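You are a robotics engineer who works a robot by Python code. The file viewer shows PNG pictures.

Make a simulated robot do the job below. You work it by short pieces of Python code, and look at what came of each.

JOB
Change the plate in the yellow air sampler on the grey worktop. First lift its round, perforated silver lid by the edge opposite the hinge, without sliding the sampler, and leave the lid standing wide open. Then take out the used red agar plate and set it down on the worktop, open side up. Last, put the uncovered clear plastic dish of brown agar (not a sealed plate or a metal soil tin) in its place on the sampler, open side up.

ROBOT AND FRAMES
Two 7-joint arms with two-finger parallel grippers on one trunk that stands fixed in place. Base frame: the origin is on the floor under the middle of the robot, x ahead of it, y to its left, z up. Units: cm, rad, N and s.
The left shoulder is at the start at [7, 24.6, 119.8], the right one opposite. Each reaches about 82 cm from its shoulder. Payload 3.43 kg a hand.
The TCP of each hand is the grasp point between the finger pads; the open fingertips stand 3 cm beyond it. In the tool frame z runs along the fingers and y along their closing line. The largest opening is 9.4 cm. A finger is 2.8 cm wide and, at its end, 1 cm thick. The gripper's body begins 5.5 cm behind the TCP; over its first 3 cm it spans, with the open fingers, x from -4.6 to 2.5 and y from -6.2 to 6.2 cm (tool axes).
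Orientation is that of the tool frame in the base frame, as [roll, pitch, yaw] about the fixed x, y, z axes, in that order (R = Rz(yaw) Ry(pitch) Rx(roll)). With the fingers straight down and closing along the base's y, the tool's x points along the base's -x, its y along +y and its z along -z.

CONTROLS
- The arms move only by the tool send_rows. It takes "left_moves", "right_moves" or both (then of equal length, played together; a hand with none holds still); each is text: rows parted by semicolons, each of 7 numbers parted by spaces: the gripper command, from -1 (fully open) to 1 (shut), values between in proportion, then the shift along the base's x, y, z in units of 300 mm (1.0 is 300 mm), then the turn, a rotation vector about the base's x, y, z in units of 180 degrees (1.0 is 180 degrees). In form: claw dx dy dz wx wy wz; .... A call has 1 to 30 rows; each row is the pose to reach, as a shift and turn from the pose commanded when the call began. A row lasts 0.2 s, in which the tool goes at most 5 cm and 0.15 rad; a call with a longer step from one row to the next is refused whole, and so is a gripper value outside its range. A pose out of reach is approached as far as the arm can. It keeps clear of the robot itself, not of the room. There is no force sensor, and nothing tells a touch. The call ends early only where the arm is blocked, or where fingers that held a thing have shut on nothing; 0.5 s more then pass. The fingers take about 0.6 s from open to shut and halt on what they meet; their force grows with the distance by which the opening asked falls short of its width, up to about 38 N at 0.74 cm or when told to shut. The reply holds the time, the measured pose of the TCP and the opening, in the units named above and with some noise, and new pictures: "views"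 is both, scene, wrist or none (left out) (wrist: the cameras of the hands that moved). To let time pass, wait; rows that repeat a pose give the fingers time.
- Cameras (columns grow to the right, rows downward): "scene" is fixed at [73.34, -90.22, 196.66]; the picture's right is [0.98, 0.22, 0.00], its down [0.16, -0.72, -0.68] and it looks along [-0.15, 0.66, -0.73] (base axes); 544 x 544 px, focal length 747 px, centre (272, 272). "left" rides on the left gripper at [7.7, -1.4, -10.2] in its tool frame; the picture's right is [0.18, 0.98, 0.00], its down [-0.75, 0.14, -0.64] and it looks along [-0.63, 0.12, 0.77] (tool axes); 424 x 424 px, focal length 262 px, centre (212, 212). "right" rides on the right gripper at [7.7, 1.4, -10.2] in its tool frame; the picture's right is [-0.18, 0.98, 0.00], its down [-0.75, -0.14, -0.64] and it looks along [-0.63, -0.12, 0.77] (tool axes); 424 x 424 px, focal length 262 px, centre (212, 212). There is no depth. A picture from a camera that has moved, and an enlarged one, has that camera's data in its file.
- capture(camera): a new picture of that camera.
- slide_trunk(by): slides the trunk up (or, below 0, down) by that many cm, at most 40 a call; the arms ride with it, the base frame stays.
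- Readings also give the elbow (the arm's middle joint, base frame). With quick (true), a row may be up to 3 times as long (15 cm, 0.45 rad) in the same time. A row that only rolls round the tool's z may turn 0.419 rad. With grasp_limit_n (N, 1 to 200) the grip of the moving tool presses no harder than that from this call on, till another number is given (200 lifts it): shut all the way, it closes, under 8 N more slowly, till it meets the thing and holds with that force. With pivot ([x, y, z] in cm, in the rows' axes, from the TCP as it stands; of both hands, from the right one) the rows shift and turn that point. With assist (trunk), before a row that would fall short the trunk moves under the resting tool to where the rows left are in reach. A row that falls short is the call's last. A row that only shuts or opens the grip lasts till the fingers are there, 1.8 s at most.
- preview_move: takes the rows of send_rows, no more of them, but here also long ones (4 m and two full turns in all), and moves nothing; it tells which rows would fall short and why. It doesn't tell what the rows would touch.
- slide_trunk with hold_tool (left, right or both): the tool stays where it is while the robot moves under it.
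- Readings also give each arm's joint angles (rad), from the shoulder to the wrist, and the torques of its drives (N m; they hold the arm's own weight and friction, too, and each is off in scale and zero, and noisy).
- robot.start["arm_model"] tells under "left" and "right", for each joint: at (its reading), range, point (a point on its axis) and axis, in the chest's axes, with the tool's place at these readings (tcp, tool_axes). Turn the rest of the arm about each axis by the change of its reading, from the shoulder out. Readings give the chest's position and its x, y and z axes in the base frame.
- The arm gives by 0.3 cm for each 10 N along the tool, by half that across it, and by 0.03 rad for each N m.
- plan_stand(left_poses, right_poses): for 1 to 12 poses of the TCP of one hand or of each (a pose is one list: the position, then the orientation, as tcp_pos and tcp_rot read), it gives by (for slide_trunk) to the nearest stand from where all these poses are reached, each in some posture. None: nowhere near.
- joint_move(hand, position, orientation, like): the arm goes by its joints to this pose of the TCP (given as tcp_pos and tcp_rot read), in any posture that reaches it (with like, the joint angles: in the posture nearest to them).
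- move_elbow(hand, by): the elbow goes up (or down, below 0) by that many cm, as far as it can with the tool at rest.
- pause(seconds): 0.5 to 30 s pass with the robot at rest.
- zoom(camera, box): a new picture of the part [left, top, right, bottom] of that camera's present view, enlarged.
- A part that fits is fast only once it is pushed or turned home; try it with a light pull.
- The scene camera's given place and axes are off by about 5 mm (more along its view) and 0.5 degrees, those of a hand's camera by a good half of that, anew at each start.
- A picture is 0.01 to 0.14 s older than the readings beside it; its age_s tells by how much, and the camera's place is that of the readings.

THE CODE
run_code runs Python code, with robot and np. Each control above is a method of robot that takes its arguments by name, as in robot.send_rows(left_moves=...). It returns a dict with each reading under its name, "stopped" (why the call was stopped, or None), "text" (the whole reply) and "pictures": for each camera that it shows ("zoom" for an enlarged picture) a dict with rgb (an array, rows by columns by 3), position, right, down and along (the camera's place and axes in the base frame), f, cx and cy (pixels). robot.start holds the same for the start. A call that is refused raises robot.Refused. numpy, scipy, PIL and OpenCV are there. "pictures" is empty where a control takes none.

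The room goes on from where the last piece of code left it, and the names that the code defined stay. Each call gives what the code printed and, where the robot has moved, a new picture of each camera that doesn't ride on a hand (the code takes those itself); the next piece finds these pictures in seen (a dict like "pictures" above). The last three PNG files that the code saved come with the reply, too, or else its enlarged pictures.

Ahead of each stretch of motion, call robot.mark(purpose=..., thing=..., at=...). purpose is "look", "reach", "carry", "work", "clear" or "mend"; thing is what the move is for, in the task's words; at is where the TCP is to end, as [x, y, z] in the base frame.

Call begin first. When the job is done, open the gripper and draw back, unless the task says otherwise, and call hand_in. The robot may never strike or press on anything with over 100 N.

Request:
begin()

```text
The code runs in /workdir/runs/start0.
time_s: 0.0
left_tcp_pos: [40.42, 12.89, 129.06]
left_tcp_rot: [-3.141, 0.002, -3.141]
left_gripper_width: 9.39
left_joint angles: [2.808, 0.515, 0.913, 1.716, 0.075, -1.977, 1.504]
left_joint torques: [8.78, -0.73, 3.73, -7.51, 0.11, -0.07, -0.03]
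left_elbow: [17.3, 36.89, 144.08]
right_tcp_pos: [46.78, -36.55, 136.97]
right_tcp_rot: [3.141, 0.0, -3.141]
right_gripper_width: 9.38
right_joint angles: [2.838, -0.145, -0.6, 1.185, 2.649, 2.213, 1.864]
right_joint torques: [10.35, -2.63, -1.55, -9.32, -0.03, -0.05, 0.18]
right_elbow: [18.06, -21.88, 146.61]
trunk travel left (down, up): [-77.8, 6.2]
chest position: [0.08, 0.13, 119.74]
chest axes: [[1.0, 0.0, -0.0001], [0.0, 1.0, 0.0], [0.0001, 0.0, 1.0]]
at 0 s; pictures: scene
```

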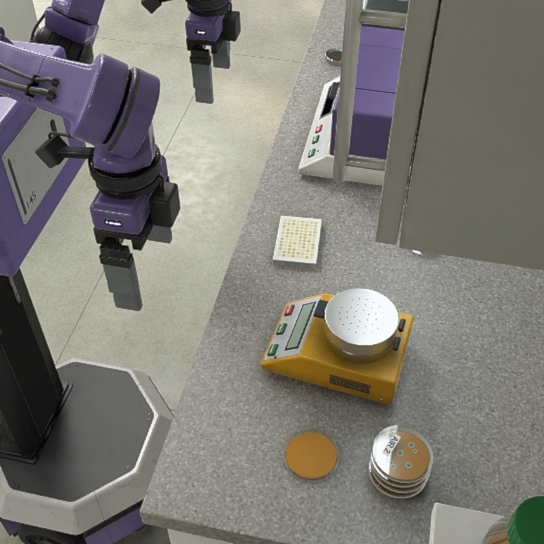

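```python
from PIL import Image
import json
print(robot.start.keys())
print(robot.start['arm_model'])
def sv(p,n):
    Image.fromarray(p['rgb']).save(n)
s0=robot.start['pictures']['scene']
print({k:v for k,v in s0.items() if k!='rgb'})
z1=robot.zoom(camera='scene',box=[250,260,420,430])['pictures']['zoom'];sv(z1,'z1.png')
z2=robot.zoom(camera='scene',box=[270,374,440,544])['pictures']['zoom'];sv(z2,'z2.png')
r=robot.capture(camera='right'); print(r['text']); r0=r['pictures']['right'];sv(r0,'r0.png')
print({k:v for k,v in z1.items() if k!='rgb'}, z1['rgb'].shape)
```

```text
dict_keys(['stopped', 'text', 'time_s', 'left_tcp_pos', 'left_tcp_rot', 'left_gripper_width', 'left_joint angles', 'left_joint torques', 'left_elbow', 'right_tcp_pos', 'right_tcp_rot', 'right_gripper_width', 'right_joint angles', 'right_joint torques', 'right_elbow', 'trunk travel left (down, up)', 'chest position', 'chest axes', 'pictures', 'arm_model'])
{'left': {'at': [2.80893, 0.51487, 0.91316, 1.71653, 0.0747, -1.97746, 1.50465], 'range': [[-1.15192, 2.96706], [-0.40143, 2.56563], [-2.56563, 2.56563], [0.03491, 2.51327], [-2.86234, 2.86234], [-2.86234, 2.86234], [-3.00197, 3.00197]], 'point': [[6.99, 17.71, 0.01], [6.99, 24.63, 0.01], [9.45, 28.91, 7.15], [17.3, 36.85, 24.33], [25.46, 29.93, 27.32], [40.39, 12.81, 28.41], [40.4, 12.8, 22.91]], 'axis': [[0.0, -1.0, 0.0], [-0.9452, 0.0, 0.3264], [-0.2841, -0.4925, -0.8227], [0.6498, 0.532, -0.5428], [-0.6563, 0.753, -0.0476], [-0.8646, -0.0577, 0.4992], [-0.0012, 0.0005, 1.0]], 'slides': [False, False, False, False, False, False, False], 'tcp': [40.41, 12.8, 9.41], 'tool_axes': [[-1.0, -0.0008, -0.0012], [-0.0008, 1.0, -0.0005], [0.0012, -0.0005, -1.0]]}, 'right': {'at': [2.83878, -0.14416, -0.59952, 1.18438, 2.64889, 2.2129, 1.86488], 'range': [[-1.15192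, 2.96706], [-0.40143, 2.56563], [-2.56563, 2.56563], [0.03491, 2.51327], [-2.86234, 2.86234], [-2.86234, 2.86234], [-3.00197, 3.00197]], 'point': [[6.99, -17.71, 0.01], [6.99, -24.63, 0.01], [9.55, -23.38, 8.21], [17.94, -22.12, 26.86], [27.08, -26.06, 31.78], [46.72, -36.59, 36.32], [46.73, -36.59, 30.82]], 'axis': [[0.0, -1.0, 0.0], [0.9545, 0.0, -0.2981], [0.295, 0.1436, 0.9446], [0.5033, 0.817, -0.2814], [0.8635, -0.4631, 0.1997], [0.8293, 0.251, -0.4992], [0.0011, 0.0002, -1.0]], 'slides': [False, False, False, False, False, False, False], 'tcp': [46.74, -36.59, 17.32], 'tool_axes': [[-1.0, 0.0001, -0.0011], [0.0001, 1.0, 0.0002], [0.0011, 0.0002, -1.0]]}}
{'position': array([ 73.34, -90.22, 196.66]), 'right': array([0.9757, 0.2189, 0.    ]), 'down': array([ 0.1608, -0.7164, -0.6789]), 'along': array([-0.1486,  0.6624, -0.7343]), 'f': 747.3, 'cx': 272.0, 'cy': 272.0, 'age_s': 0.099}
taken
{'position': array([ 73.34, -90.22, 196.66]), 'right': array([0.9757, 0.2189, 0.    ]), 'down': array([ 0.1608, -0.7164, -0.6789]), 'along': array([-0.1486,  0.6624, -0.7343]), 'f': 2391.4, 'cx': 70.4, 'cy': 38.4, 'age_s': 0.099} (544, 544, 3)
at 0 s; pictures: z1.png, z2.png, r0.png
```

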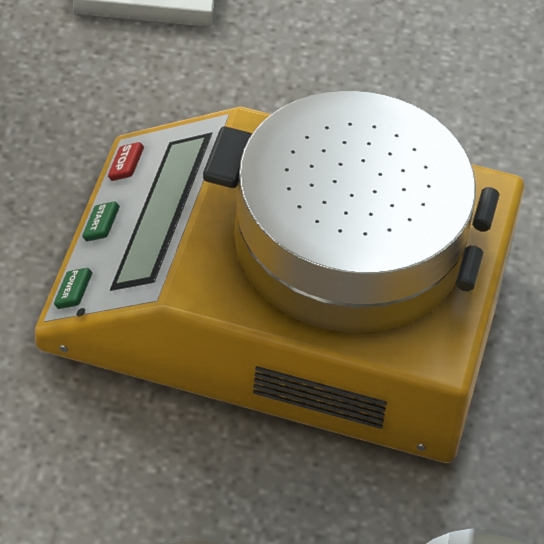

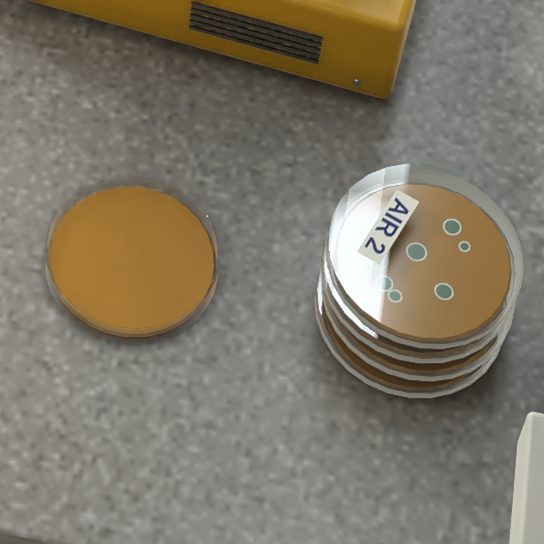

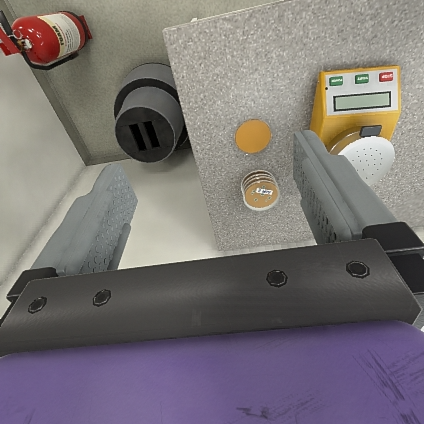

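```python
print({k:v for k,v in r0.items() if k!='rgb'})
rz1=robot.zoom(camera='right',box=[290,60,420,190])['pictures']['zoom'];sv(rz1,'rz1.png')
rz2=robot.zoom(camera='right',box=[205,110,310,215])['pictures']['zoom'];sv(rz2,'rz2.png')
l0=robot.capture(camera='left')['pictures']['left'];sv(l0,'l0.png')
print({k:v for k,v in l0.items() if k!='rgb'})
print(rz1['rgb'].shape)
```

```text
{'position': array([ 39.15, -35.19, 147.27]), 'right': array([0.1838, 0.983 , 0.0027]), 'down': array([ 0.7531, -0.1425,  0.6423]), 'along': array([ 0.6318, -0.116 , -0.7664]), 'f': 261.5, 'cx': 212.0, 'cy': 212.0, 'age_s': 0.087}
{'position': array([ 32.69,  11.41, 139.31]), 'right': array([-1.848e-01,  9.828e-01,  1.000e-04]), 'down': array([0.753 , 0.1415, 0.6425]), 'along': array([ 0.6315,  0.1188, -0.7662]), 'f': 261.5, 'cx': 212.0, 'cy': 212.0, 'age_s': 0.105}
(424, 424, 3)
at 0 s; pictures: rz1.png, rz2.png, l0.png
```

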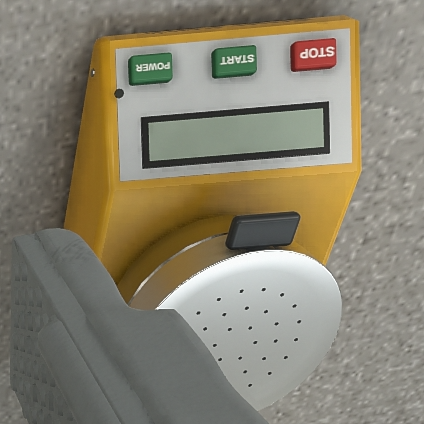

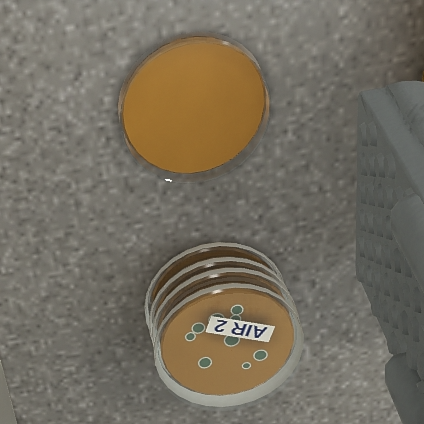

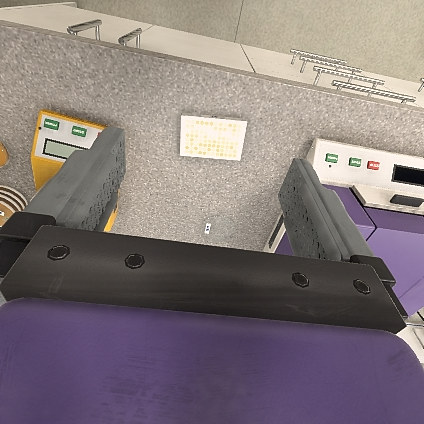

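```python
np.set_printoptions(precision=2,suppress=True)
def ray(p,u,v):
    d=p['along']+p['right']*(u-p['cx'])/p['f']+p['down']*(v-p['cy'])/p['f']
    return np.array(p['position'],float),d/np.linalg.norm(d)
def tri(*obs):
    A=np.zeros((3,3));b=np.zeros(3);rs=[]
    for p,u,v in obs:
        o,d=ray(p,u,v);M=np.eye(3)-np.outer(d,d);A+=M;b+=M@o;rs.append((o,M))
    x=np.linalg.solve(A,b)
    return x,np.array([np.linalg.norm(M@(x-o)) for o,M in rs])
def onz(p,u,v,z):
    o,d=ray(p,u,v);return o+d*(z-o[2])/d[2]
def proj(p,X):
    d=np.array(X,float)-p['position'];z=d@p['along']
    return np.stack([p['cx']+p['f']*(d@p['right'])/z,p['cy']+p['f']*(d@p['down'])/z],-1)
for n,a,b in [('stop',(124,158),(314,53)),('start',(99,219),(235,60)),('power',(71,286),(151,67)),('led',(81,312),(119,93)),('lcd1',(111,288),(141,117)),('lcd2',(154,283),(143,169)),('lcd3',(211,134),(330,153)),('lcd4',(167,141),(329,101)),('screw',(64,348),(93,72)),('tab',(227,155),(265,229)),('panel',(158,302),(120,181))]:
    print(n,*tri((z1,*a),(rz1,*b)))
print('dish',*tri((z2,131,258),(rz2,194,106)))
print('stack',*tri((z2,389,228),(rz2,240,328)))
print('corner',*tri((s0,141,512),(r0,163,29)))
z3=robot.zoom(camera='scene',box=[300,275,391,366])['pictures']['zoom'];sv(z3,'z3.png')
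z4=robot.zoom(camera='scene',box=[330,280,421,371])['pictures']['zoom'];sv(z4,'z4.png')
rz3=robot.zoom(camera='right',box=[328,115,399,186])['pictures']['zoom'];sv(rz3,'rz3.png')
```

```text
stop [57.25 -4.63 92.54] [0. 0.]
start [56.8  -9.1  92.42] [0.05 0.05]
power [ 56.29 -13.9   92.36] [0.06 0.06]
led [ 57.27 -15.8   92.82] [0.07 0.07]
lcd1 [ 58.62 -14.68  93.8 ] [0. 0.]
lcd2 [ 61.04 -14.97  95.48] [0.11 0.11]
lcd3 [62.11 -4.2  95.53] [0.11 0.11]
lcd4 [59.61 -4.06 94.05] [0.06 0.06]
screw [ 56.53 -16.63  90.43] [0.07 0.07]
tab [ 63.72  -9.71 100.49] [0.06 0.06]
panel [ 61.49 -16.28  95.62] [0.07 0.07]
dish [ 66.36 -30.33  88.64] [0.05 0.05]
stack [ 78.5  -29.25  94.42] [0.05 0.05]
corner [ 42.61 -45.05  87.46] [0. 0.]
at 0 s; pictures: z3.png, z4.png, rz3.png
```

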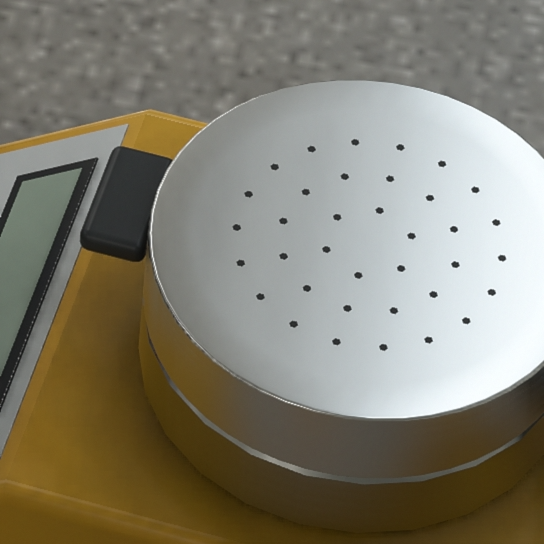

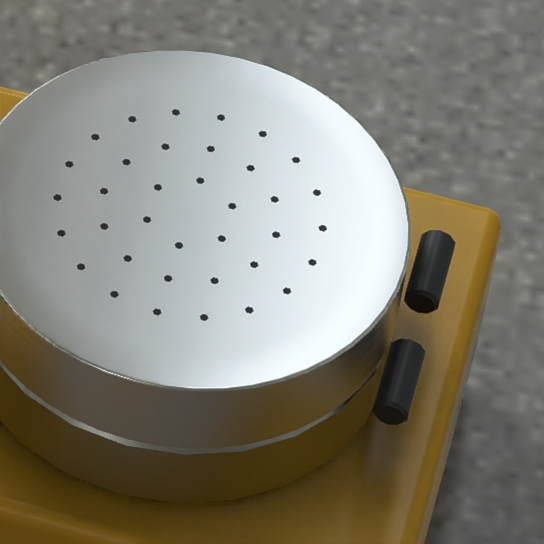

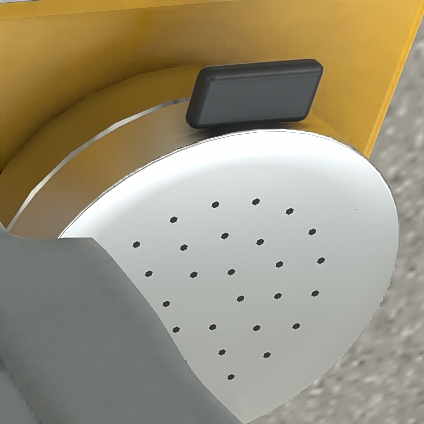

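```python
from scipy.optimize import least_squares
H3=[(355,142),(400,147),(442,164),(475,189),(496,222),(502,258),(492,292),(466,321),(429,340),(383,347),(336,342),(293,324),(260,297),(240,263),(236,227),(248,194),(275,167),(311,149)]
HR=[(136,244),(173,219),(215,204),(256,201),(290,211),(312,232),(321,260),(315,293),(296,326),(267,355),(231,377)]
def circ(P):
    P=np.array(P)[:,:2];A=np.c_[2*P,np.ones(len(P))];s=np.linalg.lstsq(A,(P**2).sum(1),rcond=None)[0];r=np.sqrt(s[2]+s[:2]@s[:2]);return s[:2],r,np.std(np.linalg.norm(P-s[:2],axis=1))
for z in [100.5,101,101.5,102]:
    print(z,circ([onz(z3,*h,z) for h in H3]),circ([onz(rz3,*h,z) for h in HR]))
rim=[(150,230),(175,160),(240,104),(350,81),(450,98),(520,139),(530,372),(400,419),(300,407),(200,344),(160,284)]
print(circ([onz(z3,*h,101.4) for h in rim]))
low=[(150,345),(190,405),(250,452),(310,475),(365,481),(420,479),(475,460),(525,432)]
lowr=[(10,226),(45,180),(105,131),(150,110),(188,100)]
for z in [98.5,99,99.3,99.6]:
    print(z,circ([onz(z3,*h,z) for h in low]),circ([onz(rz3,*h,z) for h in lowr]))
bot=[(139,350),(150,410),(200,473),(270,516),(360,533),(450,521),(520,487)]
for z in [96,96.5,97,97.5]:
    print(z,circ([onz(z3,*h,z) for h in bot]))
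for n,a,b in [('tabc1',(86,234),(203,69)),('tabc2',(120,149),(320,63)),('tabc3',(142,246),(193,126))]:
    print(n,*tri((z3,*a),(rz3,*b)))
for z in [97,98,99,100]:
    print(z,[onz(z4,*h,z) for h in [(438,243),(423,298),(408,352),(391,410)]])
for z in [96,96.5,97,97.5]:
    print(z,[onz(z1,*h,z) for h in [(523,177),(469,392),(165,308),(241,108)]])
for z in [87.6,88,88.5]:
    print(z,[onz(z1,*h,z) for h in [(35,348),(454,464)]])
z5=robot.zoom(camera='scene',box=[266,410,357,501])['pictures']['zoom'];sv(z5,'z5.png')
rz5=robot.zoom(camera='right',box=[218,101,289,172])['pictures']['zoom'];sv(rz5,'rz5.png')
z6=robot.zoom(camera='scene',box=[244,0,544,300])['pictures']['zoom'];sv(z6,'z6.png')
```

```text
100.5 (array([70.59, -9.84]), np.float64(3.6911242663286945), np.float64(0.007576979753750951)) (array([ 71.23, -10.02]), np.float64(3.711692663320965), np.float64(0.0047163890098450385))
101 (array([ 70.6 , -10.26]), np.float64(3.6719316484728113), np.float64(0.007537581980490153)) (array([ 70.88, -10.29]), np.float64(3.672012391101672), np.float64(0.004665967917160858))
101.5 (array([ 70.62, -10.68]), np.float64(3.6527390306150465), np.float64(0.007498184207227535)) (array([ 70.54, -10.56]), np.float64(3.632332118882267), np.float64(0.004615546824475099))
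102 (array([ 70.63, -11.1 ]), np.float64(3.633546412757623), np.float64(0.007458786433967243)) (array([ 70.2 , -10.83]), np.float64(3.592651846664012), np.float64(0.004565125731790648))
(array([ 70.6 , -10.65]), np.float64(5.999688568306108), np.float64(0.03386971494613743))
98.5 (array([ 70.57, -10.57]), np.float64(6.028086015392709), np.float64(0.035075745336279114)) (array([ 70.49, -10.61]), np.float64(5.789075079837556), np.float64(0.017264206749831246))
99 (array([ 70.59, -10.98]), np.float64(5.997380605779285), np.float64(0.03489707915180229)) (array([ 70.17, -10.86]), np.float64(5.729724299853503), np.float64(0.017087210576463598))
99.3 (array([ 70.6 , -11.22]), np.float64(5.978957360010794), np.float64(0.03478987944111921)) (array([ 69.98, -11.01]), np.float64(5.694113831863864), np.float64(0.01698101287244091))
99.6 (array([ 70.61, -11.46]), np.float64(5.960534114242033), np.float64(0.03468267973043492)) (array([ 69.79, -11.17]), np.float64(5.658503363868597), np.float64(0.016874815168435843))
96 (array([ 70.66, -10.35]), np.float64(6.175279018775352), np.float64(0.03945396275834406))
96.5 (array([ 70.67, -10.74]), np.float64(6.144605071731483), np.float64(0.039257986388591556))
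97 (array([ 70.69, -11.14]), np.float64(6.113931124688593), np.float64(0.039062010018840874))
97.5 (array([ 70.7 , -11.54]), np.float64(6.083257177644302), np.float64(0.03886603364909388))
tabc1 [ 62.82 -11.32 100.43] [0.11 0.11]
tabc2 [ 63.23  -7.92 100.42] [0.01 0.01]
tabc3 [ 64.47 -11.55 100.73] [0.02 0.02]
97 [array([77.6 , -6.47, 97.  ]), array([77.39, -8.57, 97.  ]), array([ 77.18, -10.59,  97.  ]), array([ 76.93, -12.72,  97.  ])]
98 [array([77.55, -7.31, 98.  ]), array([77.35, -9.39, 98.  ]), array([ 77.14, -11.39,  98.  ]), array([ 76.9, -13.5,  98. ])]
99 [array([77.51, -8.15, 99.  ]), array([ 77.31, -10.21,  99.  ]), array([ 77.1 , -12.19,  99.  ]), array([ 76.86, -14.27,  99.  ])]
100 [array([ 77.47,  -8.99, 100.  ]), array([ 77.26, -11.03, 100.  ]), array([ 77.06, -12.99, 100.  ]), array([ 76.83, -15.05, 100.  ])]
96 [array([79.24, -4.05, 96.  ]), array([ 77.9 , -18.71,  96.  ]), array([ 61.93, -16.94,  96.  ]), array([63.42, -2.49, 96.  ])]
96.5 [array([79.22, -4.47, 96.5 ]), array([ 77.88, -19.07,  96.5 ]), array([ 61.99, -17.3 ,  96.5 ]), array([63.47, -2.93, 96.5 ])]
97 [array([79.19, -4.9 , 97.  ]), array([ 77.85, -19.42,  97.  ]), array([ 62.05, -17.67,  97.  ]), array([63.52, -3.37, 97.  ])]
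97.5 [array([79.16, -5.33, 97.5 ]), array([ 77.83, -19.78,  97.5 ]), array([ 62.1 , -18.03,  97.5 ]), array([63.57, -3.8 , 97.5 ])]
87.6 [array([ 54.47, -15.09,  87.6 ]), array([ 78.  , -17.52,  87.6 ])]
88 [array([ 54.54, -15.36,  88.  ]), array([ 77.98, -17.79,  88.  ])]
88.5 [array([ 54.63, -15.71,  88.5 ]), array([ 77.96, -18.12,  88.5 ])]
at 0 s; pictures: z5.png, rz5.png, z6.png
```

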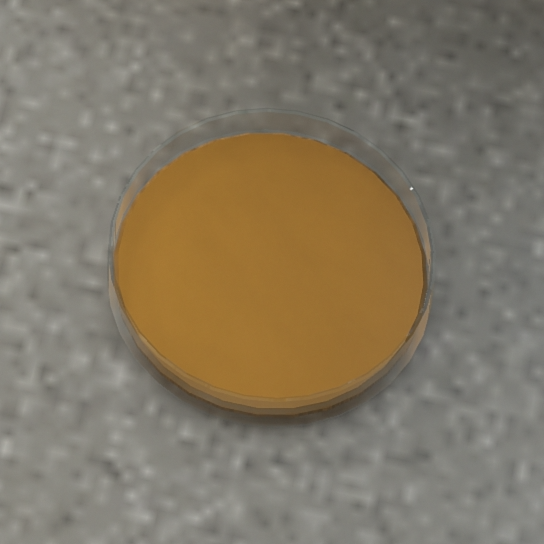

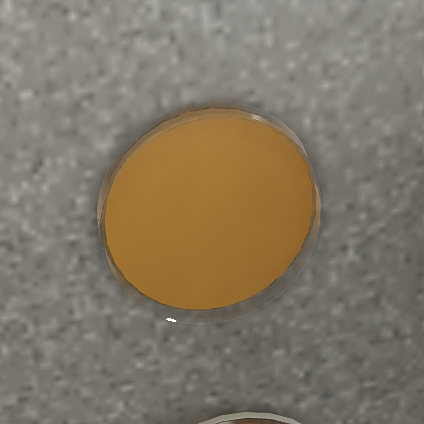

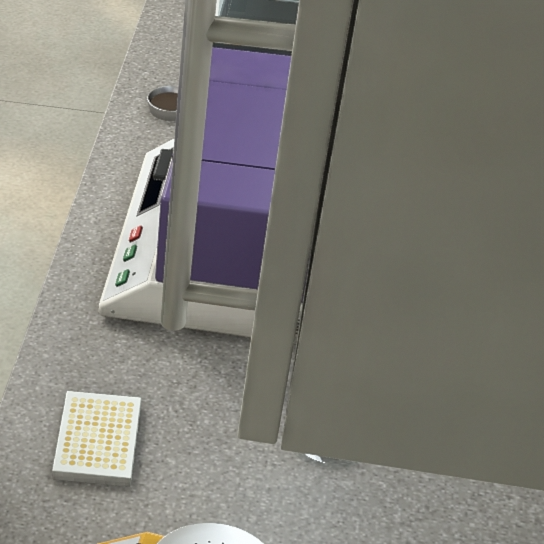

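```python
from scipy.spatial.transform import Rotation as Rot, Slerp
f1=robot.zoom(camera='scene',box=[75,225,166,316])['pictures']['zoom'];sv(f1,'f1.png')
f2=robot.zoom(camera='right',box=[20,150,160,290])['pictures']['zoom'];sv(f2,'f2.png')
f3=robot.zoom(camera='right',box=[270,120,410,260])['pictures']['zoom'];sv(f3,'f3.png')
def Rtool(tilt,yaw):
    # tilt: degrees forward from straight down
    return Rot.from_euler('z',yaw,degrees=True)*Rot.from_euler('y',-tilt,degrees=True)*Rot.from_matrix(np.diag([-1.,1,-1]))
def pose(p,t,y): return [float(a) for a in list(p)+list(Rtool(t,y).as_euler('xyz'))]
print(Rtool(60,-6).as_matrix())
for n,p,t in [('tab',[61,-9.5,101.5],60),('tab',[61,-9.5,99.5],70),('end',[80,-11.5,113],60),('end',[80.5,-11.5,113],50),('end',[81,-11.5,113.5],45),('pl',[70,-10.5,101.5],10),('pl',[69.8,-10.5,101.5],15),('pl',[69.5,-10.5,101.5],20),('pl',[69.3,-10.5,101.5],25),('di',[65.5,-30.3,91],15),('di',[65.3,-30.3,91],20),('di',[65,-30.3,91],25)]:
    print(n,t,robot.plan_stand(right_poses=[pose(p,t,-6)])['text'])
```

```text
[[-0.5   0.1   0.86]
 [ 0.05  0.99 -0.09]
 [-0.87  0.   -0.5 ]]
tab 60 by: 0.0
tab 70 by: 0.0
end 60 by: 0.0
end 50 by: None
end 45 by: None
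pl 10 by: None
pl 15 by: None
pl 20 by: 0.0
pl 25 by: 0.0
di 15 by: -10.0
di 20 by: -10.0
di 25 by: -10.0
at 0 s; pictures: scene, f1.png, f2.png, f3.png
```

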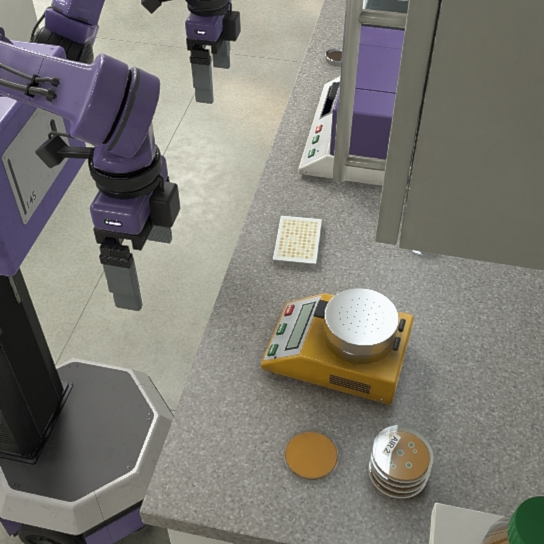

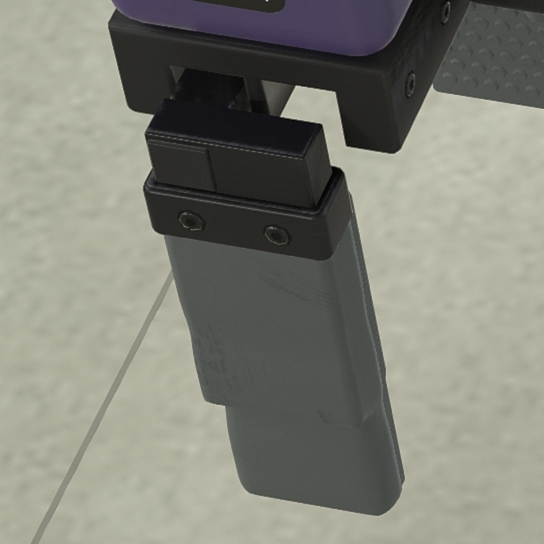

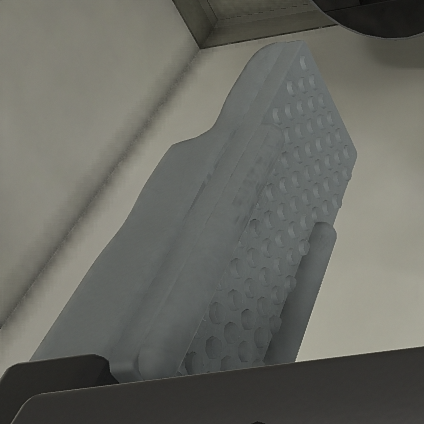

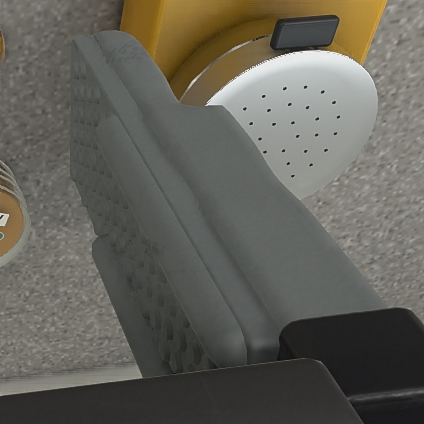

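```python
st=robot.start
def TR(r,h='right'): return np.array(r[h+'_tcp_pos'],float),Rot.from_euler('xyz',r[h+'_tcp_rot'])
P0,R0=TR(st)
for pic,sy in [(f2,-1),(f3,1)]:
    for sx in (1,-1):
        print(sy,sx,proj(pic,P0+R0.apply([1.4*sx,4.7*sy,3.0])))
def ontool(p,u,v,P,R,ax,val):
    o,d=ray(p,u,v);o=R.inv().apply(o-P);d=R.inv().apply(d);return o+d*(val-o[ax])/d[ax]
for pic,uv,y in [(f2,(304,41),-4.7),(f2,(356,150),-4.7),(f3,(72,40),4.7),(f3,(70,176),4.7)]:
    print(ontool(pic,*uv,P0,R0,2,3.0),ontool(pic,*uv,P0,R0,1,y))
for p in (r0,rz1,f2,f3,rz5):
    print(R0.inv().apply(p['position']-P0),np.round(R0.inv().apply(p['along']),4).tolist(),np.round(R0.inv().apply(p['right']),4).tolist())
AM=st['arm_model']['right']
def fk(q,AM=AM):
    R=np.eye(3);t=np.zeros(3);pts=[]
    for i in range(7):
        a=np.array(AM['axis'][i]);p=np.array(AM['point'][i]);pts.append(R@p+t)
        Ri=Rot.from_rotvec(a/np.linalg.norm(a)*(q[i]-AM['at'][i])).as_matrix()
        t=R@(p-Ri@p)+t;R=R@Ri
    return R@np.array(AM['tcp'])+t,R@np.array(AM['tool_axes']).T,np.array(pts)
print(fk(st['right_joint angles']))
d5=[(109,255),(125,190),(170,137),(225,113),(270,109),(330,119),(385,152),(420,200),(433,255),(420,310),(375,368),(270,402),(190,383),(135,330)]
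a5=[(116,262),(135,200),(190,147),(262,132),(330,145),(390,187),(421,250)]
dr5=[(99,222),(113,168),(160,125),(220,110),(275,125),(308,163),(322,210),(308,262),(265,306),(205,324),(150,312),(112,270)]
for z in [88.6,89,89.3,89.6]:
    print(z,circ([onz(z5,*h,z) for h in d5]),circ([onz(rz5,*h,z) for h in dr5]))
for z in [88,88.3,88.6]: print(z,circ([onz(z5,*h,z) for h in a5]))
lz=robot.zoom(camera='left',box=[20,100,120,200])['pictures']['zoom'];sv(lz,'lz.png')
```

```text
-1 1 [322.81  28.36]
-1 -1 [374.99 145.9 ]
1 1 [77.52 29.16]
1 -1 [ 75.   165.29]
[ 1.21 -5.16  3.  ] [ 1.66 -4.7   2.07]
[-1.43 -5.13  3.  ] [-0.83 -4.7   2.12]
[1.22 4.61 3.  ] [1.04 4.7  3.37]
[-1.64  4.61  3.  ] [-1.9   4.7   3.38]
[  7.63   1.37 -10.3 ] [-0.6317, -0.1168, 0.7663] [-0.1844, 0.9829, -0.0021]
[  7.63   1.37 -10.3 ] [-0.6317, -0.1168, 0.7663] [-0.1844, 0.9829, -0.0021]
[  7.63   1.37 -10.3 ] [-0.6317, -0.1168, 0.7663] [-0.1844, 0.9829, -0.0021]
[  7.63   1.37 -10.3 ] [-0.6317, -0.1168, 0.7663] [-0.1844, 0.9829, -0.0021]
[  7.63   1.37 -10.3 ] [-0.6317, -0.1168, 0.7663] [-0.1844, 0.9829, -0.0021]
(array([ 46.74, -36.58,  17.28]), array([[-1., -0., -0.],
       [-0.,  1., -0.],
       [ 0., -0., -1.]]), array([[  6.99, -17.71,   0.01],
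       [  6.99, -24.63,   0.01],
       [  9.56, -23.37,   8.21],
       [ 17.96, -22.1 ,  26.85],
       [ 27.1 , -26.04,  31.76],
       [ 46.75, -36.57,  36.28],
       [ 46.75, -36.57,  30.78]]))
88.6 (array([ 66.29, -29.88]), np.float64(4.380927293179412), np.float64(0.04803608921387546)) (array([ 66.89, -30.31]), np.float64(4.43574901484121), np.float64(0.08062067362746946))
89 (array([ 66.31, -30.1 ]), np.float64(4.364710645786359), np.float64(0.04785827655715242)) (array([ 66.7 , -30.35]), np.float64(4.4055069898555015), np.float64(0.08007101844678059))
89.3 (array([ 66.33, -30.27]), np.float64(4.352548160241481), np.float64(0.04772491706460833)) (array([ 66.56, -30.37]), np.float64(4.382825471115413), np.float64(0.07965877706126571))
89.6 (array([ 66.35, -30.44]), np.float64(4.340385674696265), np.float64(0.04759155757206364)) (array([ 66.42, -30.4 ]), np.float64(4.360143952376082), np.float64(0.07924653567574813))
88 (array([ 66.3, -30. ]), np.float64(4.1478414403942185), np.float64(0.022945075508379775))
88.3 (array([ 66.32, -30.17]), np.float64(4.136389641829898), np.float64(0.022881726321444813))
88.6 (array([ 66.34, -30.33]), np.float64(4.124937843264043), np.float64(0.022818377134508527))
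at 0 s; pictures: lz.png
```

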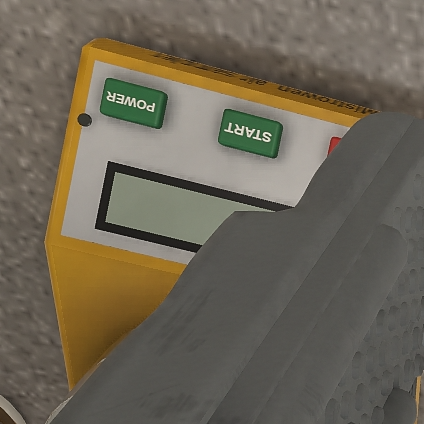

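```python
CP=P0.copy();CR=R0   # commanded pose
def rows_txt(L,P=None,R=None):
    P=CP if P is None else P;R=CR if R is None else R
    return '; '.join(' '.join('%.5f'%v for v in [g,*((np.array(p)-P)/30),*((r*R.inv()).as_rotvec()/np.pi)]) for g,p,r in L)
L=[(0,[53,-12,112],Rtool(35,-6)),(0,[56,-9,102],Rtool(65,-6)),(0,[61,-9.5,99.5],Rtool(65,-6)),(0,[65,-10,109],Rtool(65,-6)),(0,[79,-11.4,113],Rtool(62,-6)),(-1,[68,-10.3,108],Rtool(25,-6)),(-1,[69.5,-10.5,101.5],Rtool(22,-6)),(-1,[68,-10.5,106],Rtool(22,-6)),(-1,[53,-28,101],Rtool(22,-6)),(-1,[53,-28,91.3],Rtool(22,-6)),(-1,[58,-29,97],Rtool(22,-6)),(-1,[65.3,-30.3,91.3],Rtool(22,-6)),(-1,[65.3,-28,105],Rtool(22,-6)),(-1,[69.5,-10.5,101.5],Rtool(22,-6))]
r=robot.preview_move(right_moves=rows_txt(L));print(r['text'],r.keys())
```

```text
right hand would fall short: row 1, 2, 3, 4, 5, 6, 7, 8, 9, 10, 11, 12, 13, 14 (row 1: joint 1, 5 at its end (1 is at the shoulder); short by 28.9 cm and 0.524 rad; another posture of the arm reaches the last pose; with assist the robot looks for a place from which the rows are in reach) dict_keys(['stopped', 'text', 'right hand would fall short', 'pictures'])
at 0 s; pictures: scene
```

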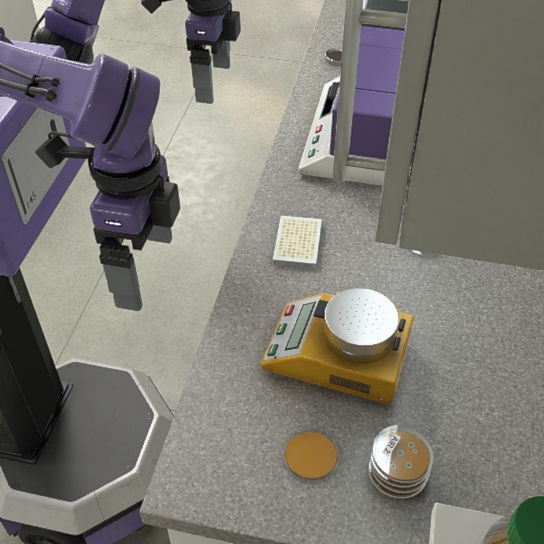

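```python
import time
AML=st['arm_model']['left']
def prep(A):
    ax=np.array(A['axis']);ax/=np.linalg.norm(ax,axis=1)[:,None]
    K=[np.array([[0,-a[2],a[1]],[a[2],0,-a[0]],[-a[1],a[0],0]]) for a in ax]
    return dict(ax=ax,K=K,K2=[k@k for k in K],pt=np.array(A['point']),at=np.array(A['at']),tcp=np.array(A['tcp']),T=np.array(A['tool_axes']).T,lo=np.array(A['range'])[:,0],hi=np.array(A['range'])[:,1])
MR=prep(AM);ML=prep(AML)
def fkj(q,M):
    R=np.eye(3);t=np.zeros(3);pts=np.zeros((7,3));axs=np.zeros((7,3))
    for i in range(7):
        p=M['pt'][i];pts[i]=R@p+t;axs[i]=R@M['ax'][i];d=q[i]-M['at'][i]
        Ri=np.eye(3)+np.sin(d)*M['K'][i]+(1-np.cos(d))*M['K2'][i]
        t=R@(p-Ri@p)+t;R=R@Ri
    x=R@M['tcp']+t
    return x,R@M['T'],pts,np.r_[np.cross(axs,x-pts).T/30,axs.T]
def ik(p,R,q,M,cz,it=40,null=0.):
    q=np.array(q,float);p=np.array(p)-[0.05,0.05,cz];Rm=R.as_matrix();mid=(M['lo']+M['hi'])/2;hw=(M['hi']-M['lo'])/2
    for k in range(it):
        x,Rr,pts,J=fkj(q,M)
        e=np.r_[(p-x)/30,Rot.from_matrix(Rm@Rr.T).as_rotvec()]
        if np.linalg.norm(e)<1e-3 and (null==0 or k>3):break
        Ji=J.T@np.linalg.inv(J@J.T+1e-3*np.eye(6));dq=Ji@e
        if null and k<3: dq+=(np.eye(7)-Ji@J)@(-null*((q-mid)/hw)**5)
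        q=np.clip(q+dq*min(1,0.5/max(1e-9,abs(dq).max())),M['lo'],M['hi'])
    return q,np.linalg.norm(e),pts[3]+[0,0,cz]
rng=np.random.default_rng(0)
def sols(p,R,M,cz,n=60):
    out=[]
    for i in range(n):
        q,e,el=ik(p,R,rng.uniform(M['lo'],M['hi']),M,cz)
        if e<2e-3 and all(abs(q-o[0]).max()>0.45 for o in out): out.append((q,el))
    return sorted(out,key=lambda o:(np.sign(o[0][5]),o[0][2]))
for n,p,t in [('tab',[59,-9.5,100],65),('end',[79,-11.4,113],62),('pl',[69.5,-10.5,101.5],22),('di',[65.3,-30.3,91.3],22)]:
    print(n)
    for q,el in sols(p,Rtool(t,-6),MR,110): print('  ',q,el,round(min((q-MR['lo']).min(),(MR['hi']-q).min()),2))
```

```text
tab
   [ 2.09  0.5   0.98  2.01 -2.06 -1.47  2.36] [ 30.86 -36.28 121.91] 0.51
   [ 1.26  0.62  1.83  2.01 -2.31 -1.84  1.94] [ 31.18 -39.18 102.94] 0.51
   [ 2.74 -0.4   0.32  2.    0.71  0.61 -0.48] [ 19.94 -12.45 133.06] 0.0
   [ 2.35  0.29  0.72  2.01  0.43  1.25 -1.33] [ 28.7  -31.08 128.3 ] 0.51
   [ 1.7   0.64  1.38  2.01 -0.04  1.69 -2.  ] [ 31.88 -39.48 112.7 ] 0.51
   [ 1.12  0.59  1.97  2.01 -0.42  1.87 -2.48] [ 30.6  -38.34  99.93] 0.51
end
   [ 2.3  -0.35 -0.1   0.93 -0.21 -0.42  0.82] [ 29.36 -15.   125.95] 0.05
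   [ 2.01  0.19  1.1   0.93 -1.66 -0.99  1.38] [ 33.77 -27.43 121.06] 0.59
   [ 1.59  0.2   1.97  0.93 -2.21 -1.33  1.22] [ 35.87 -27.8  111.74] 0.6
   [ 2.29 -0.38 -0.16  0.93  2.86  0.41 -2.62] [ 29.22 -14.27 125.68] 0.0
   [ 2.26 -0.09  0.37  0.93  1.82  0.6  -2.19] [ 30.89 -20.87 126.18] 0.31
   [ 2.16  0.07  0.72  0.93  1.36  0.79 -2.19] [ 32.29 -24.62 124.4 ] 0.47
   [ 1.84  0.24  1.46  0.93  0.63  1.15 -2.43] [ 34.89 -28.58 117.3 ] 0.57
   [ 1.36  0.01  2.57  0.93 -0.33  1.43 -2.98] [ 35.81 -23.18 106.25] 0.0
pl
   [ 2.27 -0.33 -0.05  0.97  0.43 -1.08  0.6 ] [ 29.9  -15.48 125.46] 0.08
   [ 2.24 -0.12  0.31  0.97 -0.07 -1.11  0.83] [ 31.12 -20.19 125.66] 0.28
   [ 1.67  0.26  1.7   0.97 -1.3  -1.79  1.36] [ 35.57 -29.13 113.21] 0.66
   [ 1.29  0.02  2.55  0.97 -1.91 -2.22  1.35] [ 35.54 -23.63 104.42] 0.01
   [ 2.18  0.02  0.57  0.97  2.09  1.19 -2.8 ] [ 32.19 -23.47 124.53] 0.2
   [ 1.9   0.23  1.25  0.97  1.24  1.54 -2.77] [ 34.58 -28.63 118.37] 0.23
   [ 1.34  0.08  2.42  0.97 -0.16  2.17  3.  ] [ 35.75 -25.1  105.54] 0.0
di
   [ 2.18 -0.34 -0.55  1.41  1.2  -0.82 -0.36] [ 31.2  -16.41 123.93] 0.06
   [ 2.31  0.17  0.04  1.41 -0.11 -0.61  0.34] [ 30.   -29.42 127.18] 0.57
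   [ 2.02  0.73  0.86  1.41 -1.12 -1.11  1.02] [ 28.55 -42.34 118.29] 0.95
   [ 0.94 -0.37 -2.55  1.41 -1.33  2.08  2.05] [ 30.67 -15.63  95.67] 0.02
   [ 2.14 -0.39 -0.63  1.41 -2.27  0.88  2.3 ] [ 31.3  -15.1  122.87] 0.01
   [ 2.29 -0.1  -0.25  1.41 -2.86  0.64  2.7 ] [ 30.66 -22.51 126.81] 0.0
   [ 2.31  0.25  0.12  1.41  2.52  0.64 -3.  ] [ 29.81 -31.31 126.8 ] 0.0
   [ 2.24  0.49  0.41  1.41  1.95  0.81 -2.77] [ 29.18 -37.2  124.04] 0.24
   [ 1.63  0.86  1.45  1.41  0.97  1.43 -2.84] [ 28.18 -44.56 110.97] 0.16
   [ 1.3   0.83  1.94  1.41  0.63  1.67 -3.  ] [ 28.1  -44.09 105.23] 0.0
   [0.93 0.6  2.57 1.41 0.05 2.02 2.93] [ 28.37 -39.6   97.12] 0.0
at 0 s; pictures: none, as the robot has not moved
```

```python
keys=[([53,-9,106],62),([59.5,-9.3,99.2],70),([65,-10,109],70),([79,-11.4,111],68),([68,-10.3,108],35),([69.5,-10.5,101.5],22),([68,-10.5,106],22),([53,-28,101],22),([53,-28,91.3],22),([58,-29,97],22),([65.3,-30.3,91.3],22),([65.3,-28,105],22),([69.5,-10.5,101.5],22)]
for cz in [119.8,114,110]:
    q=np.array([2.0,0.4,0.9,2.0,-1.8,-1.4,2.0]);print(cz)
    for p,t in keys:
        for k in range(4): q,e,el=ik(p,Rtool(t,-6),q,MR,cz,null=0.1)
        print('  ',p,t,q,el,round(e,4),round(min((q-MR['lo']).min(),(MR['hi']-q).min()),2))
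for cz in [119.8,110]:
    q1,e,el=ik([53,-9,106],Rtool(62,-6),[2.1,0.5,0.9,2.0,-1.8,-1.4,2.0],MR,cz)
    q0=np.array(st['right_joint angles']);print(cz,q1)
    for s in np.linspace(0,1,9):
        x,R,pts,J=fkj(q0+(q1-q0)*s,MR);print('  ',x+[0,0,cz],R[:,2],pts[5]+[0,0,cz],pts[3]+[0,0,cz])
```

```text
119.8
   [53, -9, 106] 62 [ 2.04  0.51  0.99  2.18 -2.02 -1.64  2.52] [ 31.28 -36.66 130.42] 0.0 0.33
   [59.5, -9.3, 99.2] 70 [ 1.77  0.45  0.95  1.9  -2.4  -1.59  2.56] [ 33.97 -34.92 123.44] 0.0 0.44
   [65, -10, 109] 70 [ 1.92  0.49  1.06  1.8  -2.26 -1.4   2.27] [ 32.66 -35.9  127.64] 0.0 0.6
   [79, -11.4, 111] 68 [ 1.84  0.24  1.03  1.09 -2.16 -0.91  1.82] [ 35.11 -28.91 125.98] 0.0 0.64
   [68, -10.3, 108] 35 [ 1.97  0.36  1.1   1.35 -1.35 -1.23  1.51] [ 33.39 -32.23 129.43] 0.0 0.76
   [69.5, -10.5, 101.5] 22 [ 1.79  0.24  1.13  1.02 -1.12 -1.31  1.27] [ 35.33 -28.83 124.93] 0.0 0.64
   [68, -10.5, 106] 22 [ 1.89  0.28  1.13  1.12 -1.06 -1.38  1.32] [ 34.46 -30.12 127.69] 0.0 0.68
   [53, -28, 101] 22 [ 2.12  1.08  0.91  2.   -1.38 -1.3   1.41] [ 21.47 -48.98 126.47] 0.0 0.52
   [53, -28, 91.3] 22 [ 1.91  1.01  0.86  1.93 -1.65 -1.08  1.46] [ 23.93 -47.98 123.67] 0.0 0.58
   [58, -29, 97] 22 [ 1.97  0.95  0.92  1.77 -1.42 -1.15  1.28] [ 25.04 -46.73 125.57] 0.0 0.75
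   [65.3, -30.3, 91.3] 22 [ 1.75  0.73  0.96  1.35 -1.34 -0.98  1.05] [ 30.08 -42.17 122.34] 0.0 1.13
   [65.3, -28, 105] 22 [ 2.    0.74  1.02  1.42 -1.13 -1.28  1.1 ] [ 28.63 -42.33 127.91] 0.0 0.97
   [69.5, -10.5, 101.5] 22 [ 1.82  0.22  1.07  1.02 -1.07 -1.27  1.25] [ 35.25 -28.48 125.62] 0.0 0.62
114
   [53, -9, 106] 62 [ 2.19  0.55  1.04  2.19 -1.88 -1.61  2.42] [ 29.16 -37.46 127.83] 0.0 0.32
   [59.5, -9.3, 99.2] 70 [ 1.91  0.48  0.99  1.97 -2.28 -1.58  2.48] [ 32.83 -35.86 121.29] 0.0 0.52
   [65, -10, 109] 70 [ 2.03  0.51  1.09  1.8  -2.14 -1.39  2.16] [ 31.41 -36.36 124.66] 0.0 0.71
   [79, -11.4, 111] 68 [ 1.91  0.25  1.08  1.08 -2.03 -0.94  1.68] [ 34.49 -29.17 122.4 ] 0.0 0.65
   [68, -10.3, 108] 35 [ 2.03  0.36  1.17  1.3  -1.25 -1.35  1.46] [ 32.71 -32.19 125.35] 0.0 0.76
   [69.5, -10.5, 101.5] 22 [ 1.87  0.24  1.18  1.01 -1.04 -1.43  1.27] [ 34.83 -28.87 121.36] 0.0 0.64
   [68, -10.5, 106] 22 [ 1.96  0.27  1.18  1.07 -0.96 -1.51  1.31] [ 33.88 -29.76 123.9 ] 0.0 0.67
   [53, -28, 101] 22 [ 2.18  1.1   1.01  1.99 -1.23 -1.46  1.4 ] [ 20.61 -49.22 121.57] 0.0 0.53
   [53, -28, 91.3] 22 [ 1.98  1.08  0.95  1.98 -1.5  -1.24  1.43] [ 22.21 -48.97 118.8 ] 0.0 0.53
   [58, -29, 97] 22 [ 2.03  0.98  1.02  1.78 -1.29 -1.32  1.28] [ 23.91 -47.35 120.7 ] 0.0 0.73
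   [65.3, -30.3, 91.3] 22 [ 1.83  0.78  1.04  1.4  -1.28 -1.14  1.06] [ 28.95 -43.26 118.22] 0.0 1.12
   [65.3, -28, 105] 22 [ 2.05  0.74  1.11  1.38 -1.04 -1.44  1.11] [ 28.14 -42.28 123.4 ] 0.0 0.92
   [69.5, -10.5, 101.5] 22 [ 1.89  0.23  1.13  1.01 -1.   -1.4   1.26] [ 34.72 -28.63 121.9 ] 0.0 0.63
110
   [53, -9, 106] 62 [ 2.27  0.57  1.09  2.18 -1.77 -1.59  2.33] [ 27.71 -38.   125.48] 0.0 0.33
   [59.5, -9.3, 99.2] 70 [ 1.99  0.51  1.02  2.   -2.19 -1.56  2.42] [ 31.83 -36.45 119.5 ] 0.0 0.52
   [65, -10, 109] 70 [ 2.1   0.51  1.13  1.79 -2.05 -1.38  2.09] [ 30.54 -36.53 122.3 ] 0.0 0.72
   [79, -11.4, 111] 68 [ 1.96  0.24  1.13  1.05 -1.95 -0.97  1.58] [ 34.09 -29.03 119.67] 0.0 0.65
   [68, -10.3, 108] 35 [ 2.06  0.35  1.22  1.25 -1.18 -1.44  1.43] [ 32.34 -31.83 122.38] 0.0 0.75
   [69.5, -10.5, 101.5] 22 [ 1.91  0.23  1.22  0.97 -0.98 -1.52  1.26] [ 34.5  -28.51 118.69] 0.0 0.63
   [68, -10.5, 106] 22 [ 2.    0.25  1.22  1.01 -0.9  -1.6   1.3 ] [ 33.52 -29.1  121.11] 0.0 0.65
   [53, -28, 101] 22 [ 2.22  1.09  1.08  1.96 -1.12 -1.57  1.4 ] [ 20.35 -49.11 118.34] 0.0 0.56
   [53, -28, 91.3] 22 [ 2.03  1.1   1.02  2.   -1.39 -1.36  1.42] [ 21.39 -49.34 115.41] 0.0 0.52
   [58, -29, 97] 22 [ 2.07  0.99  1.09  1.77 -1.2  -1.43  1.28] [ 23.45 -47.46 117.41] 0.0 0.74
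   [65.3, -30.3, 91.3] 22 [ 1.87  0.81  1.1   1.41 -1.23 -1.24  1.07] [ 28.36 -43.68 115.25] 0.0 1.09
   [65.3, -28, 105] 22 [ 2.08  0.73  1.16  1.33 -0.98 -1.55  1.12] [ 28.02 -41.89 120.36] 0.0 0.89
   [69.5, -10.5, 101.5] 22 [ 1.93  0.22  1.17  0.97 -0.95 -1.49  1.25] [ 34.36 -28.3  119.21] 0.0 0.62
119.8 [ 2.13  0.46  0.91  2.18 -2.01 -1.58  2.56]
   [ 46.74 -36.58 137.08] [-0. -0. -1.] [ 46.75 -36.57 156.08] [ 17.96 -22.1  146.65]
   [ 48.51 -48.05 132.  ] [-0.19 -0.66 -0.73] [ 52.02 -35.57 145.88] [ 20.58 -23.8  145.53]
   [ 58.36 -50.5  130.43] [ 0.19 -0.94 -0.29] [ 54.71 -32.69 135.95] [ 22.96 -25.46 144.13]
   [ 69.51 -40.   123.34] [ 0.77 -0.61 -0.2 ] [ 54.94 -28.44 127.23] [ 25.07 -27.09 142.49]
   [ 69.66 -22.87 111.09] [ 0.87  0.03 -0.49] [ 53.11 -23.4  120.4 ] [ 26.87 -28.72 140.67]
   [ 58.5  -11.5  100.39] [ 0.46  0.35 -0.81] [ 49.76 -18.23 115.86] [ 28.37 -30.34 138.72]
   [ 48.42 -10.6   95.09] [ 0.15  0.15 -0.98] [ 45.51 -13.52 113.64] [ 29.54 -31.99 136.68]
   [ 48.36 -12.42  96.23] [ 0.39 -0.14 -0.91] [ 40.87  -9.77 113.49] [ 30.37 -33.68 134.59]
   [ 52.95  -9.05 106.  ] [ 0.88 -0.09 -0.47] [ 36.27  -7.3  114.92] [ 30.88 -35.39 132.49]
110 [ 2.32  0.54  1.03  2.18 -1.77 -1.54  2.34]
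   [ 46.74 -36.58 127.28] [-0. -0. -1.] [ 46.75 -36.57 146.28] [ 17.96 -22.1  136.85]
   [ 48.51 -47.36 122.45] [-0.16 -0.62 -0.77] [ 51.5  -35.51 137.  ] [ 19.95 -24.05 136.06]
   [ 57.84 -49.69 121.46] [ 0.2  -0.91 -0.36] [ 53.98 -32.39 128.3 ] [ 21.74 -25.95 135.07]
   [ 68.79 -39.38 116.93] [ 0.76 -0.61 -0.22] [ 54.29 -27.8  121.03] [ 23.29 -27.82 133.91]
   [ 70.14 -21.7  108.24] [ 0.92  0.04 -0.4 ] [ 52.72 -22.48 115.78] [ 24.59 -29.68 132.63]
   [60.51 -8.64 99.7 ] [ 0.57  0.45 -0.69] [ 49.69 -17.17 112.78] [ 25.63 -31.55 131.27]
   [50.5  -6.33 94.65] [ 0.25  0.33 -0.91] [ 45.67 -12.57 111.93] [ 26.4  -33.44 129.83]
   [49.26 -9.08 95.69] [ 0.43  0.01 -0.9 ] [ 41.09  -9.18 112.84] [ 26.89 -35.36 128.34]
   [ 52.95  -9.05 106.  ] [ 0.88 -0.09 -0.47] [ 36.27  -7.29 114.92] [ 27.09 -37.32 126.81]
at 0 s; pictures: none, as the robot has not moved
```

```python
for z in [135,140,145,150]:
    a=onz(z6,239,439,z);b=onz(z6,278,443,z);c=onz(z6,544,489,z);print(z,a,b,c,np.linalg.norm(a-b))
cz=119.74
for p,t in [([50,-12,116],25),([50,-12,114],30),([48,-12,114],30)]:
  for seed in ([2.4,0.3,0.7,2.0,-0.8,-1.4,1.6],[2.2,0.6,1.1,2.0,-1.3,-1.7,1.9]):
    q1,e,el=ik(p,Rtool(t,-6),seed,MR,cz)
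    q0=np.array(st['right_joint angles']);print(p,t,q1)
    for s in np.linspace(0,1,9)[1:]:
        x,R,pts,J=fkj(q0+(q1-q0)*s,MR);print('  ',x+[0,0,cz],R[:,2],pts[5]+[0,0,cz],pts[3]+[0,0,cz])
```

```text
135 [ 71.64 -27.31 135.  ] [ 74.13 -27.13 135.  ] [ 90.69 -27.54 135.  ] 2.4946379464204242
140 [ 71.78 -32.41 140.  ] [ 74.06 -32.24 140.  ] [ 89.28 -32.62 140.  ] 2.292348135650048
145 [ 71.91 -37.51 145.  ] [ 74.   -37.36 145.  ] [ 87.88 -37.71 145.  ] 2.0900583248796574
150 [ 72.05 -42.62 150.  ] [ 73.93 -42.47 150.  ] [ 86.47 -42.79 150.  ] 1.8877685141092664
[50, -12, 116] 25 [ 2.62  0.51  0.83  1.96 -0.84 -1.26  1.6 ]
   [ 48.2  -46.07 133.51] [-0.1  -0.53 -0.84] [ 50.16 -35.95 149.46] [ 18.95 -23.99 146.27]
   [ 55.03 -49.9  133.77] [ 0.14 -0.85 -0.51] [ 52.36 -33.76 143.44] [ 19.82 -25.85 145.85]
   [ 64.84 -44.61 133.42] [ 0.61 -0.75 -0.26] [ 53.28 -30.38 138.39] [ 20.54 -27.67 145.33]
   [ 70.74 -31.28 130.17] [ 0.93 -0.27 -0.23] [ 52.98 -26.23 134.64] [ 21.12 -29.48 144.73]
   [ 68.07 -16.44 124.64] [ 0.87  0.28 -0.4 ] [ 51.54 -21.81 132.33] [ 21.55 -31.28 144.06]
   [ 59.21  -7.67 118.77] [ 0.53  0.52 -0.67] [ 49.12 -17.57 131.46] [ 21.81 -33.09 143.33]
   [ 51.48  -7.5  114.88] [ 0.3   0.34 -0.89] [ 45.87 -13.94 131.85] [ 21.92 -34.91 142.53]
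   [ 49.95 -12.05 116.  ] [ 0.42 -0.04 -0.91] [ 41.96 -11.21 133.22] [ 21.85 -36.73 141.65]
[50, -12, 116] 25 [ 2.25  0.69  1.23  1.96 -0.98 -1.65  1.82]
   [ 50.07 -45.69 131.08] [-0.1  -0.55 -0.83] [ 51.97 -35.33 146.9 ] [ 20.21 -24.52 145.68]
   [ 59.36 -47.38 128.42] [ 0.24 -0.81 -0.54] [ 54.84 -32.03 138.67] [ 22.18 -26.88 144.48]
   [ 69.59 -37.91 124.92] [ 0.74 -0.55 -0.39] [ 55.56 -27.41 132.27] [ 23.82 -29.21 143.05]
   [ 71.84 -20.83 120.5 ] [ 0.91  0.08 -0.41] [ 54.54 -22.29 128.23] [ 25.1  -31.52 141.46]
   [ 63.67  -6.03 116.74] [ 0.6   0.6  -0.52] [ 52.29 -17.52 126.7 ] [ 26.02 -33.84 139.76]
   [ 52.22  -1.02 113.7 ] [ 0.16  0.67 -0.72] [ 49.25 -13.82 127.42] [ 26.54 -36.18 137.96]
   [ 46.95  -4.9  112.11] [ 0.06  0.36 -0.93] [ 45.75 -11.66 129.83] [ 26.64 -38.54 136.1 ]
   [ 49.95 -12.05 116.  ] [ 0.42 -0.04 -0.91] [ 41.97 -11.21 133.22] [ 26.31 -40.89 134.22]
[50, -12, 114] 30 [ 2.63  0.5   0.79  2.05 -1.02 -1.16  1.7 ]
   [ 47.66 -46.4  133.39] [-0.13 -0.54 -0.83] [ 50.09 -36.12 149.19] [ 18.93 -23.97 146.29]
   [ 54.15 -50.55 133.66] [ 0.1  -0.87 -0.48] [ 52.18 -34.03 142.83] [ 19.77 -25.81 145.87]
   [ 64.02 -45.48 133.03] [ 0.58 -0.78 -0.23] [ 52.96 -30.67 137.43] [ 20.49 -27.61 145.36]
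   [ 70.1  -32.19 129.07] [ 0.93 -0.3  -0.22] [ 52.47 -26.49 133.31] [ 21.06 -29.4  144.78]
   [ 67.45 -17.34 122.71] [ 0.88  0.24 -0.42] [ 50.82 -21.99 130.64] [ 21.48 -31.19 144.13]
   [ 58.57  -8.65 116.32] [ 0.55  0.47 -0.69] [ 48.15 -17.65 129.41] [ 21.75 -32.97 143.41]
   [ 51.09  -8.37 112.45] [ 0.34  0.29 -0.89] [ 44.64 -13.9  129.45] [ 21.87 -34.76 142.62]
   [ 49.95 -12.05 114.  ] [ 0.5  -0.05 -0.87] [ 40.5  -11.05 130.45] [ 21.83 -36.56 141.77]
[50, -12, 114] 30 [ 2.23  0.71  1.21  2.05 -1.14 -1.59  1.89]
   [ 49.68 -46.09 130.72] [-0.12 -0.55 -0.82] [ 52.02 -35.57 146.37] [ 20.3  -24.6  145.63]
   [ 58.81 -48.07 127.66] [ 0.21 -0.83 -0.52] [ 54.79 -32.38 137.59] [ 22.34 -27.05 144.36]
   [ 69.07 -38.59 123.37] [ 0.72 -0.57 -0.39] [ 55.29 -27.74 130.69] [ 24.04 -29.46 142.84]
   [ 71.07 -21.3  118.03] [ 0.9   0.06 -0.43] [ 53.99 -22.54 126.27] [ 25.37 -31.84 141.14]
   [ 62.44  -6.53 113.69] [ 0.58  0.59 -0.57] [ 51.44 -17.66 124.46] [ 26.29 -34.23 139.3 ]
   [ 50.94  -1.82 110.55] [ 0.15  0.63 -0.76] [ 48.13 -13.86 124.98] [ 26.8  -36.63 137.38]
   [ 46.28  -5.68 109.27] [ 0.1   0.31 -0.95] [ 44.42 -11.6  127.23] [ 26.86 -39.03 135.4 ]
   [ 49.95 -12.05 114.  ] [ 0.5  -0.05 -0.87] [ 40.5  -11.05 130.45] [ 26.46 -41.41 133.41]
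[48, -12, 114] 30 [ 2.67  0.51  0.79  2.12 -1.02 -1.16  1.74]
   [ 47.42 -46.46 133.29] [-0.13 -0.54 -0.83] [ 49.91 -36.27 149.13] [ 18.77 -24.02 146.36]
   [ 53.7  -50.67 133.42] [ 0.1  -0.87 -0.49] [ 51.83 -34.22 142.74] [ 19.46 -25.91 146.02]
   [ 63.42 -45.62 132.72] [ 0.58 -0.78 -0.24] [ 52.43 -30.82 137.34] [ 20.03 -27.78 145.58]
   [ 69.31 -32.19 128.78] [ 0.93 -0.3  -0.24] [ 51.73 -26.56 133.27] [ 20.45 -29.62 145.07]
   [ 66.31 -17.17 122.53] [ 0.87  0.25 -0.43] [ 49.82 -21.97 130.66] [ 20.73 -31.45 144.48]
   [ 56.98  -8.44 116.25] [ 0.53  0.48 -0.7 ] [ 46.85 -17.58 129.48] [ 20.87 -33.28 143.82]
   [ 49.17  -8.31 112.42] [ 0.32  0.29 -0.9 ] [ 43.01 -13.83 129.53] [ 20.86 -35.11 143.09]
   [ 47.95 -12.05 114.  ] [ 0.5  -0.05 -0.87] [ 38.5  -11.05 130.45] [ 20.7  -36.95 142.28]
[48, -12, 114] 30 [ 2.26  0.73  1.21  2.12 -1.13 -1.61  1.94]
   [ 49.48 -46.16 130.51] [-0.13 -0.55 -0.83] [ 51.89 -35.75 146.22] [ 20.2  -24.68 145.68]
   [ 58.43 -48.17 127.2 ] [ 0.21 -0.82 -0.53] [ 54.51 -32.59 137.34] [ 22.15 -27.21 144.46]
   [ 68.51 -38.61 122.74] [ 0.72 -0.56 -0.4 ] [ 54.83 -27.89 130.41] [ 23.76 -29.7  143.  ]
   [ 70.18 -21.11 117.45] [ 0.89  0.08 -0.45] [ 53.3  -22.59 126.03] [ 24.99 -32.16 141.34]
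   [ 61.01  -6.24 113.37] [ 0.55  0.6  -0.58] [ 50.47 -17.64 124.33] [ 25.83 -34.62 139.56]
   [ 49.    -1.73 110.45] [ 0.11  0.64 -0.76] [ 46.85 -13.8  124.97] [ 26.26 -37.07 137.67]
   [ 44.18  -5.81 109.22] [ 0.07  0.3  -0.95] [ 42.79 -11.56 127.28] [ 26.23 -39.52 135.73]
   [ 47.95 -12.05 114.  ] [ 0.5  -0.05 -0.87] [ 38.5  -11.05 130.45] [ 25.75 -41.93 133.75]
at 0 s; pictures: none, as the robot has not moved
```

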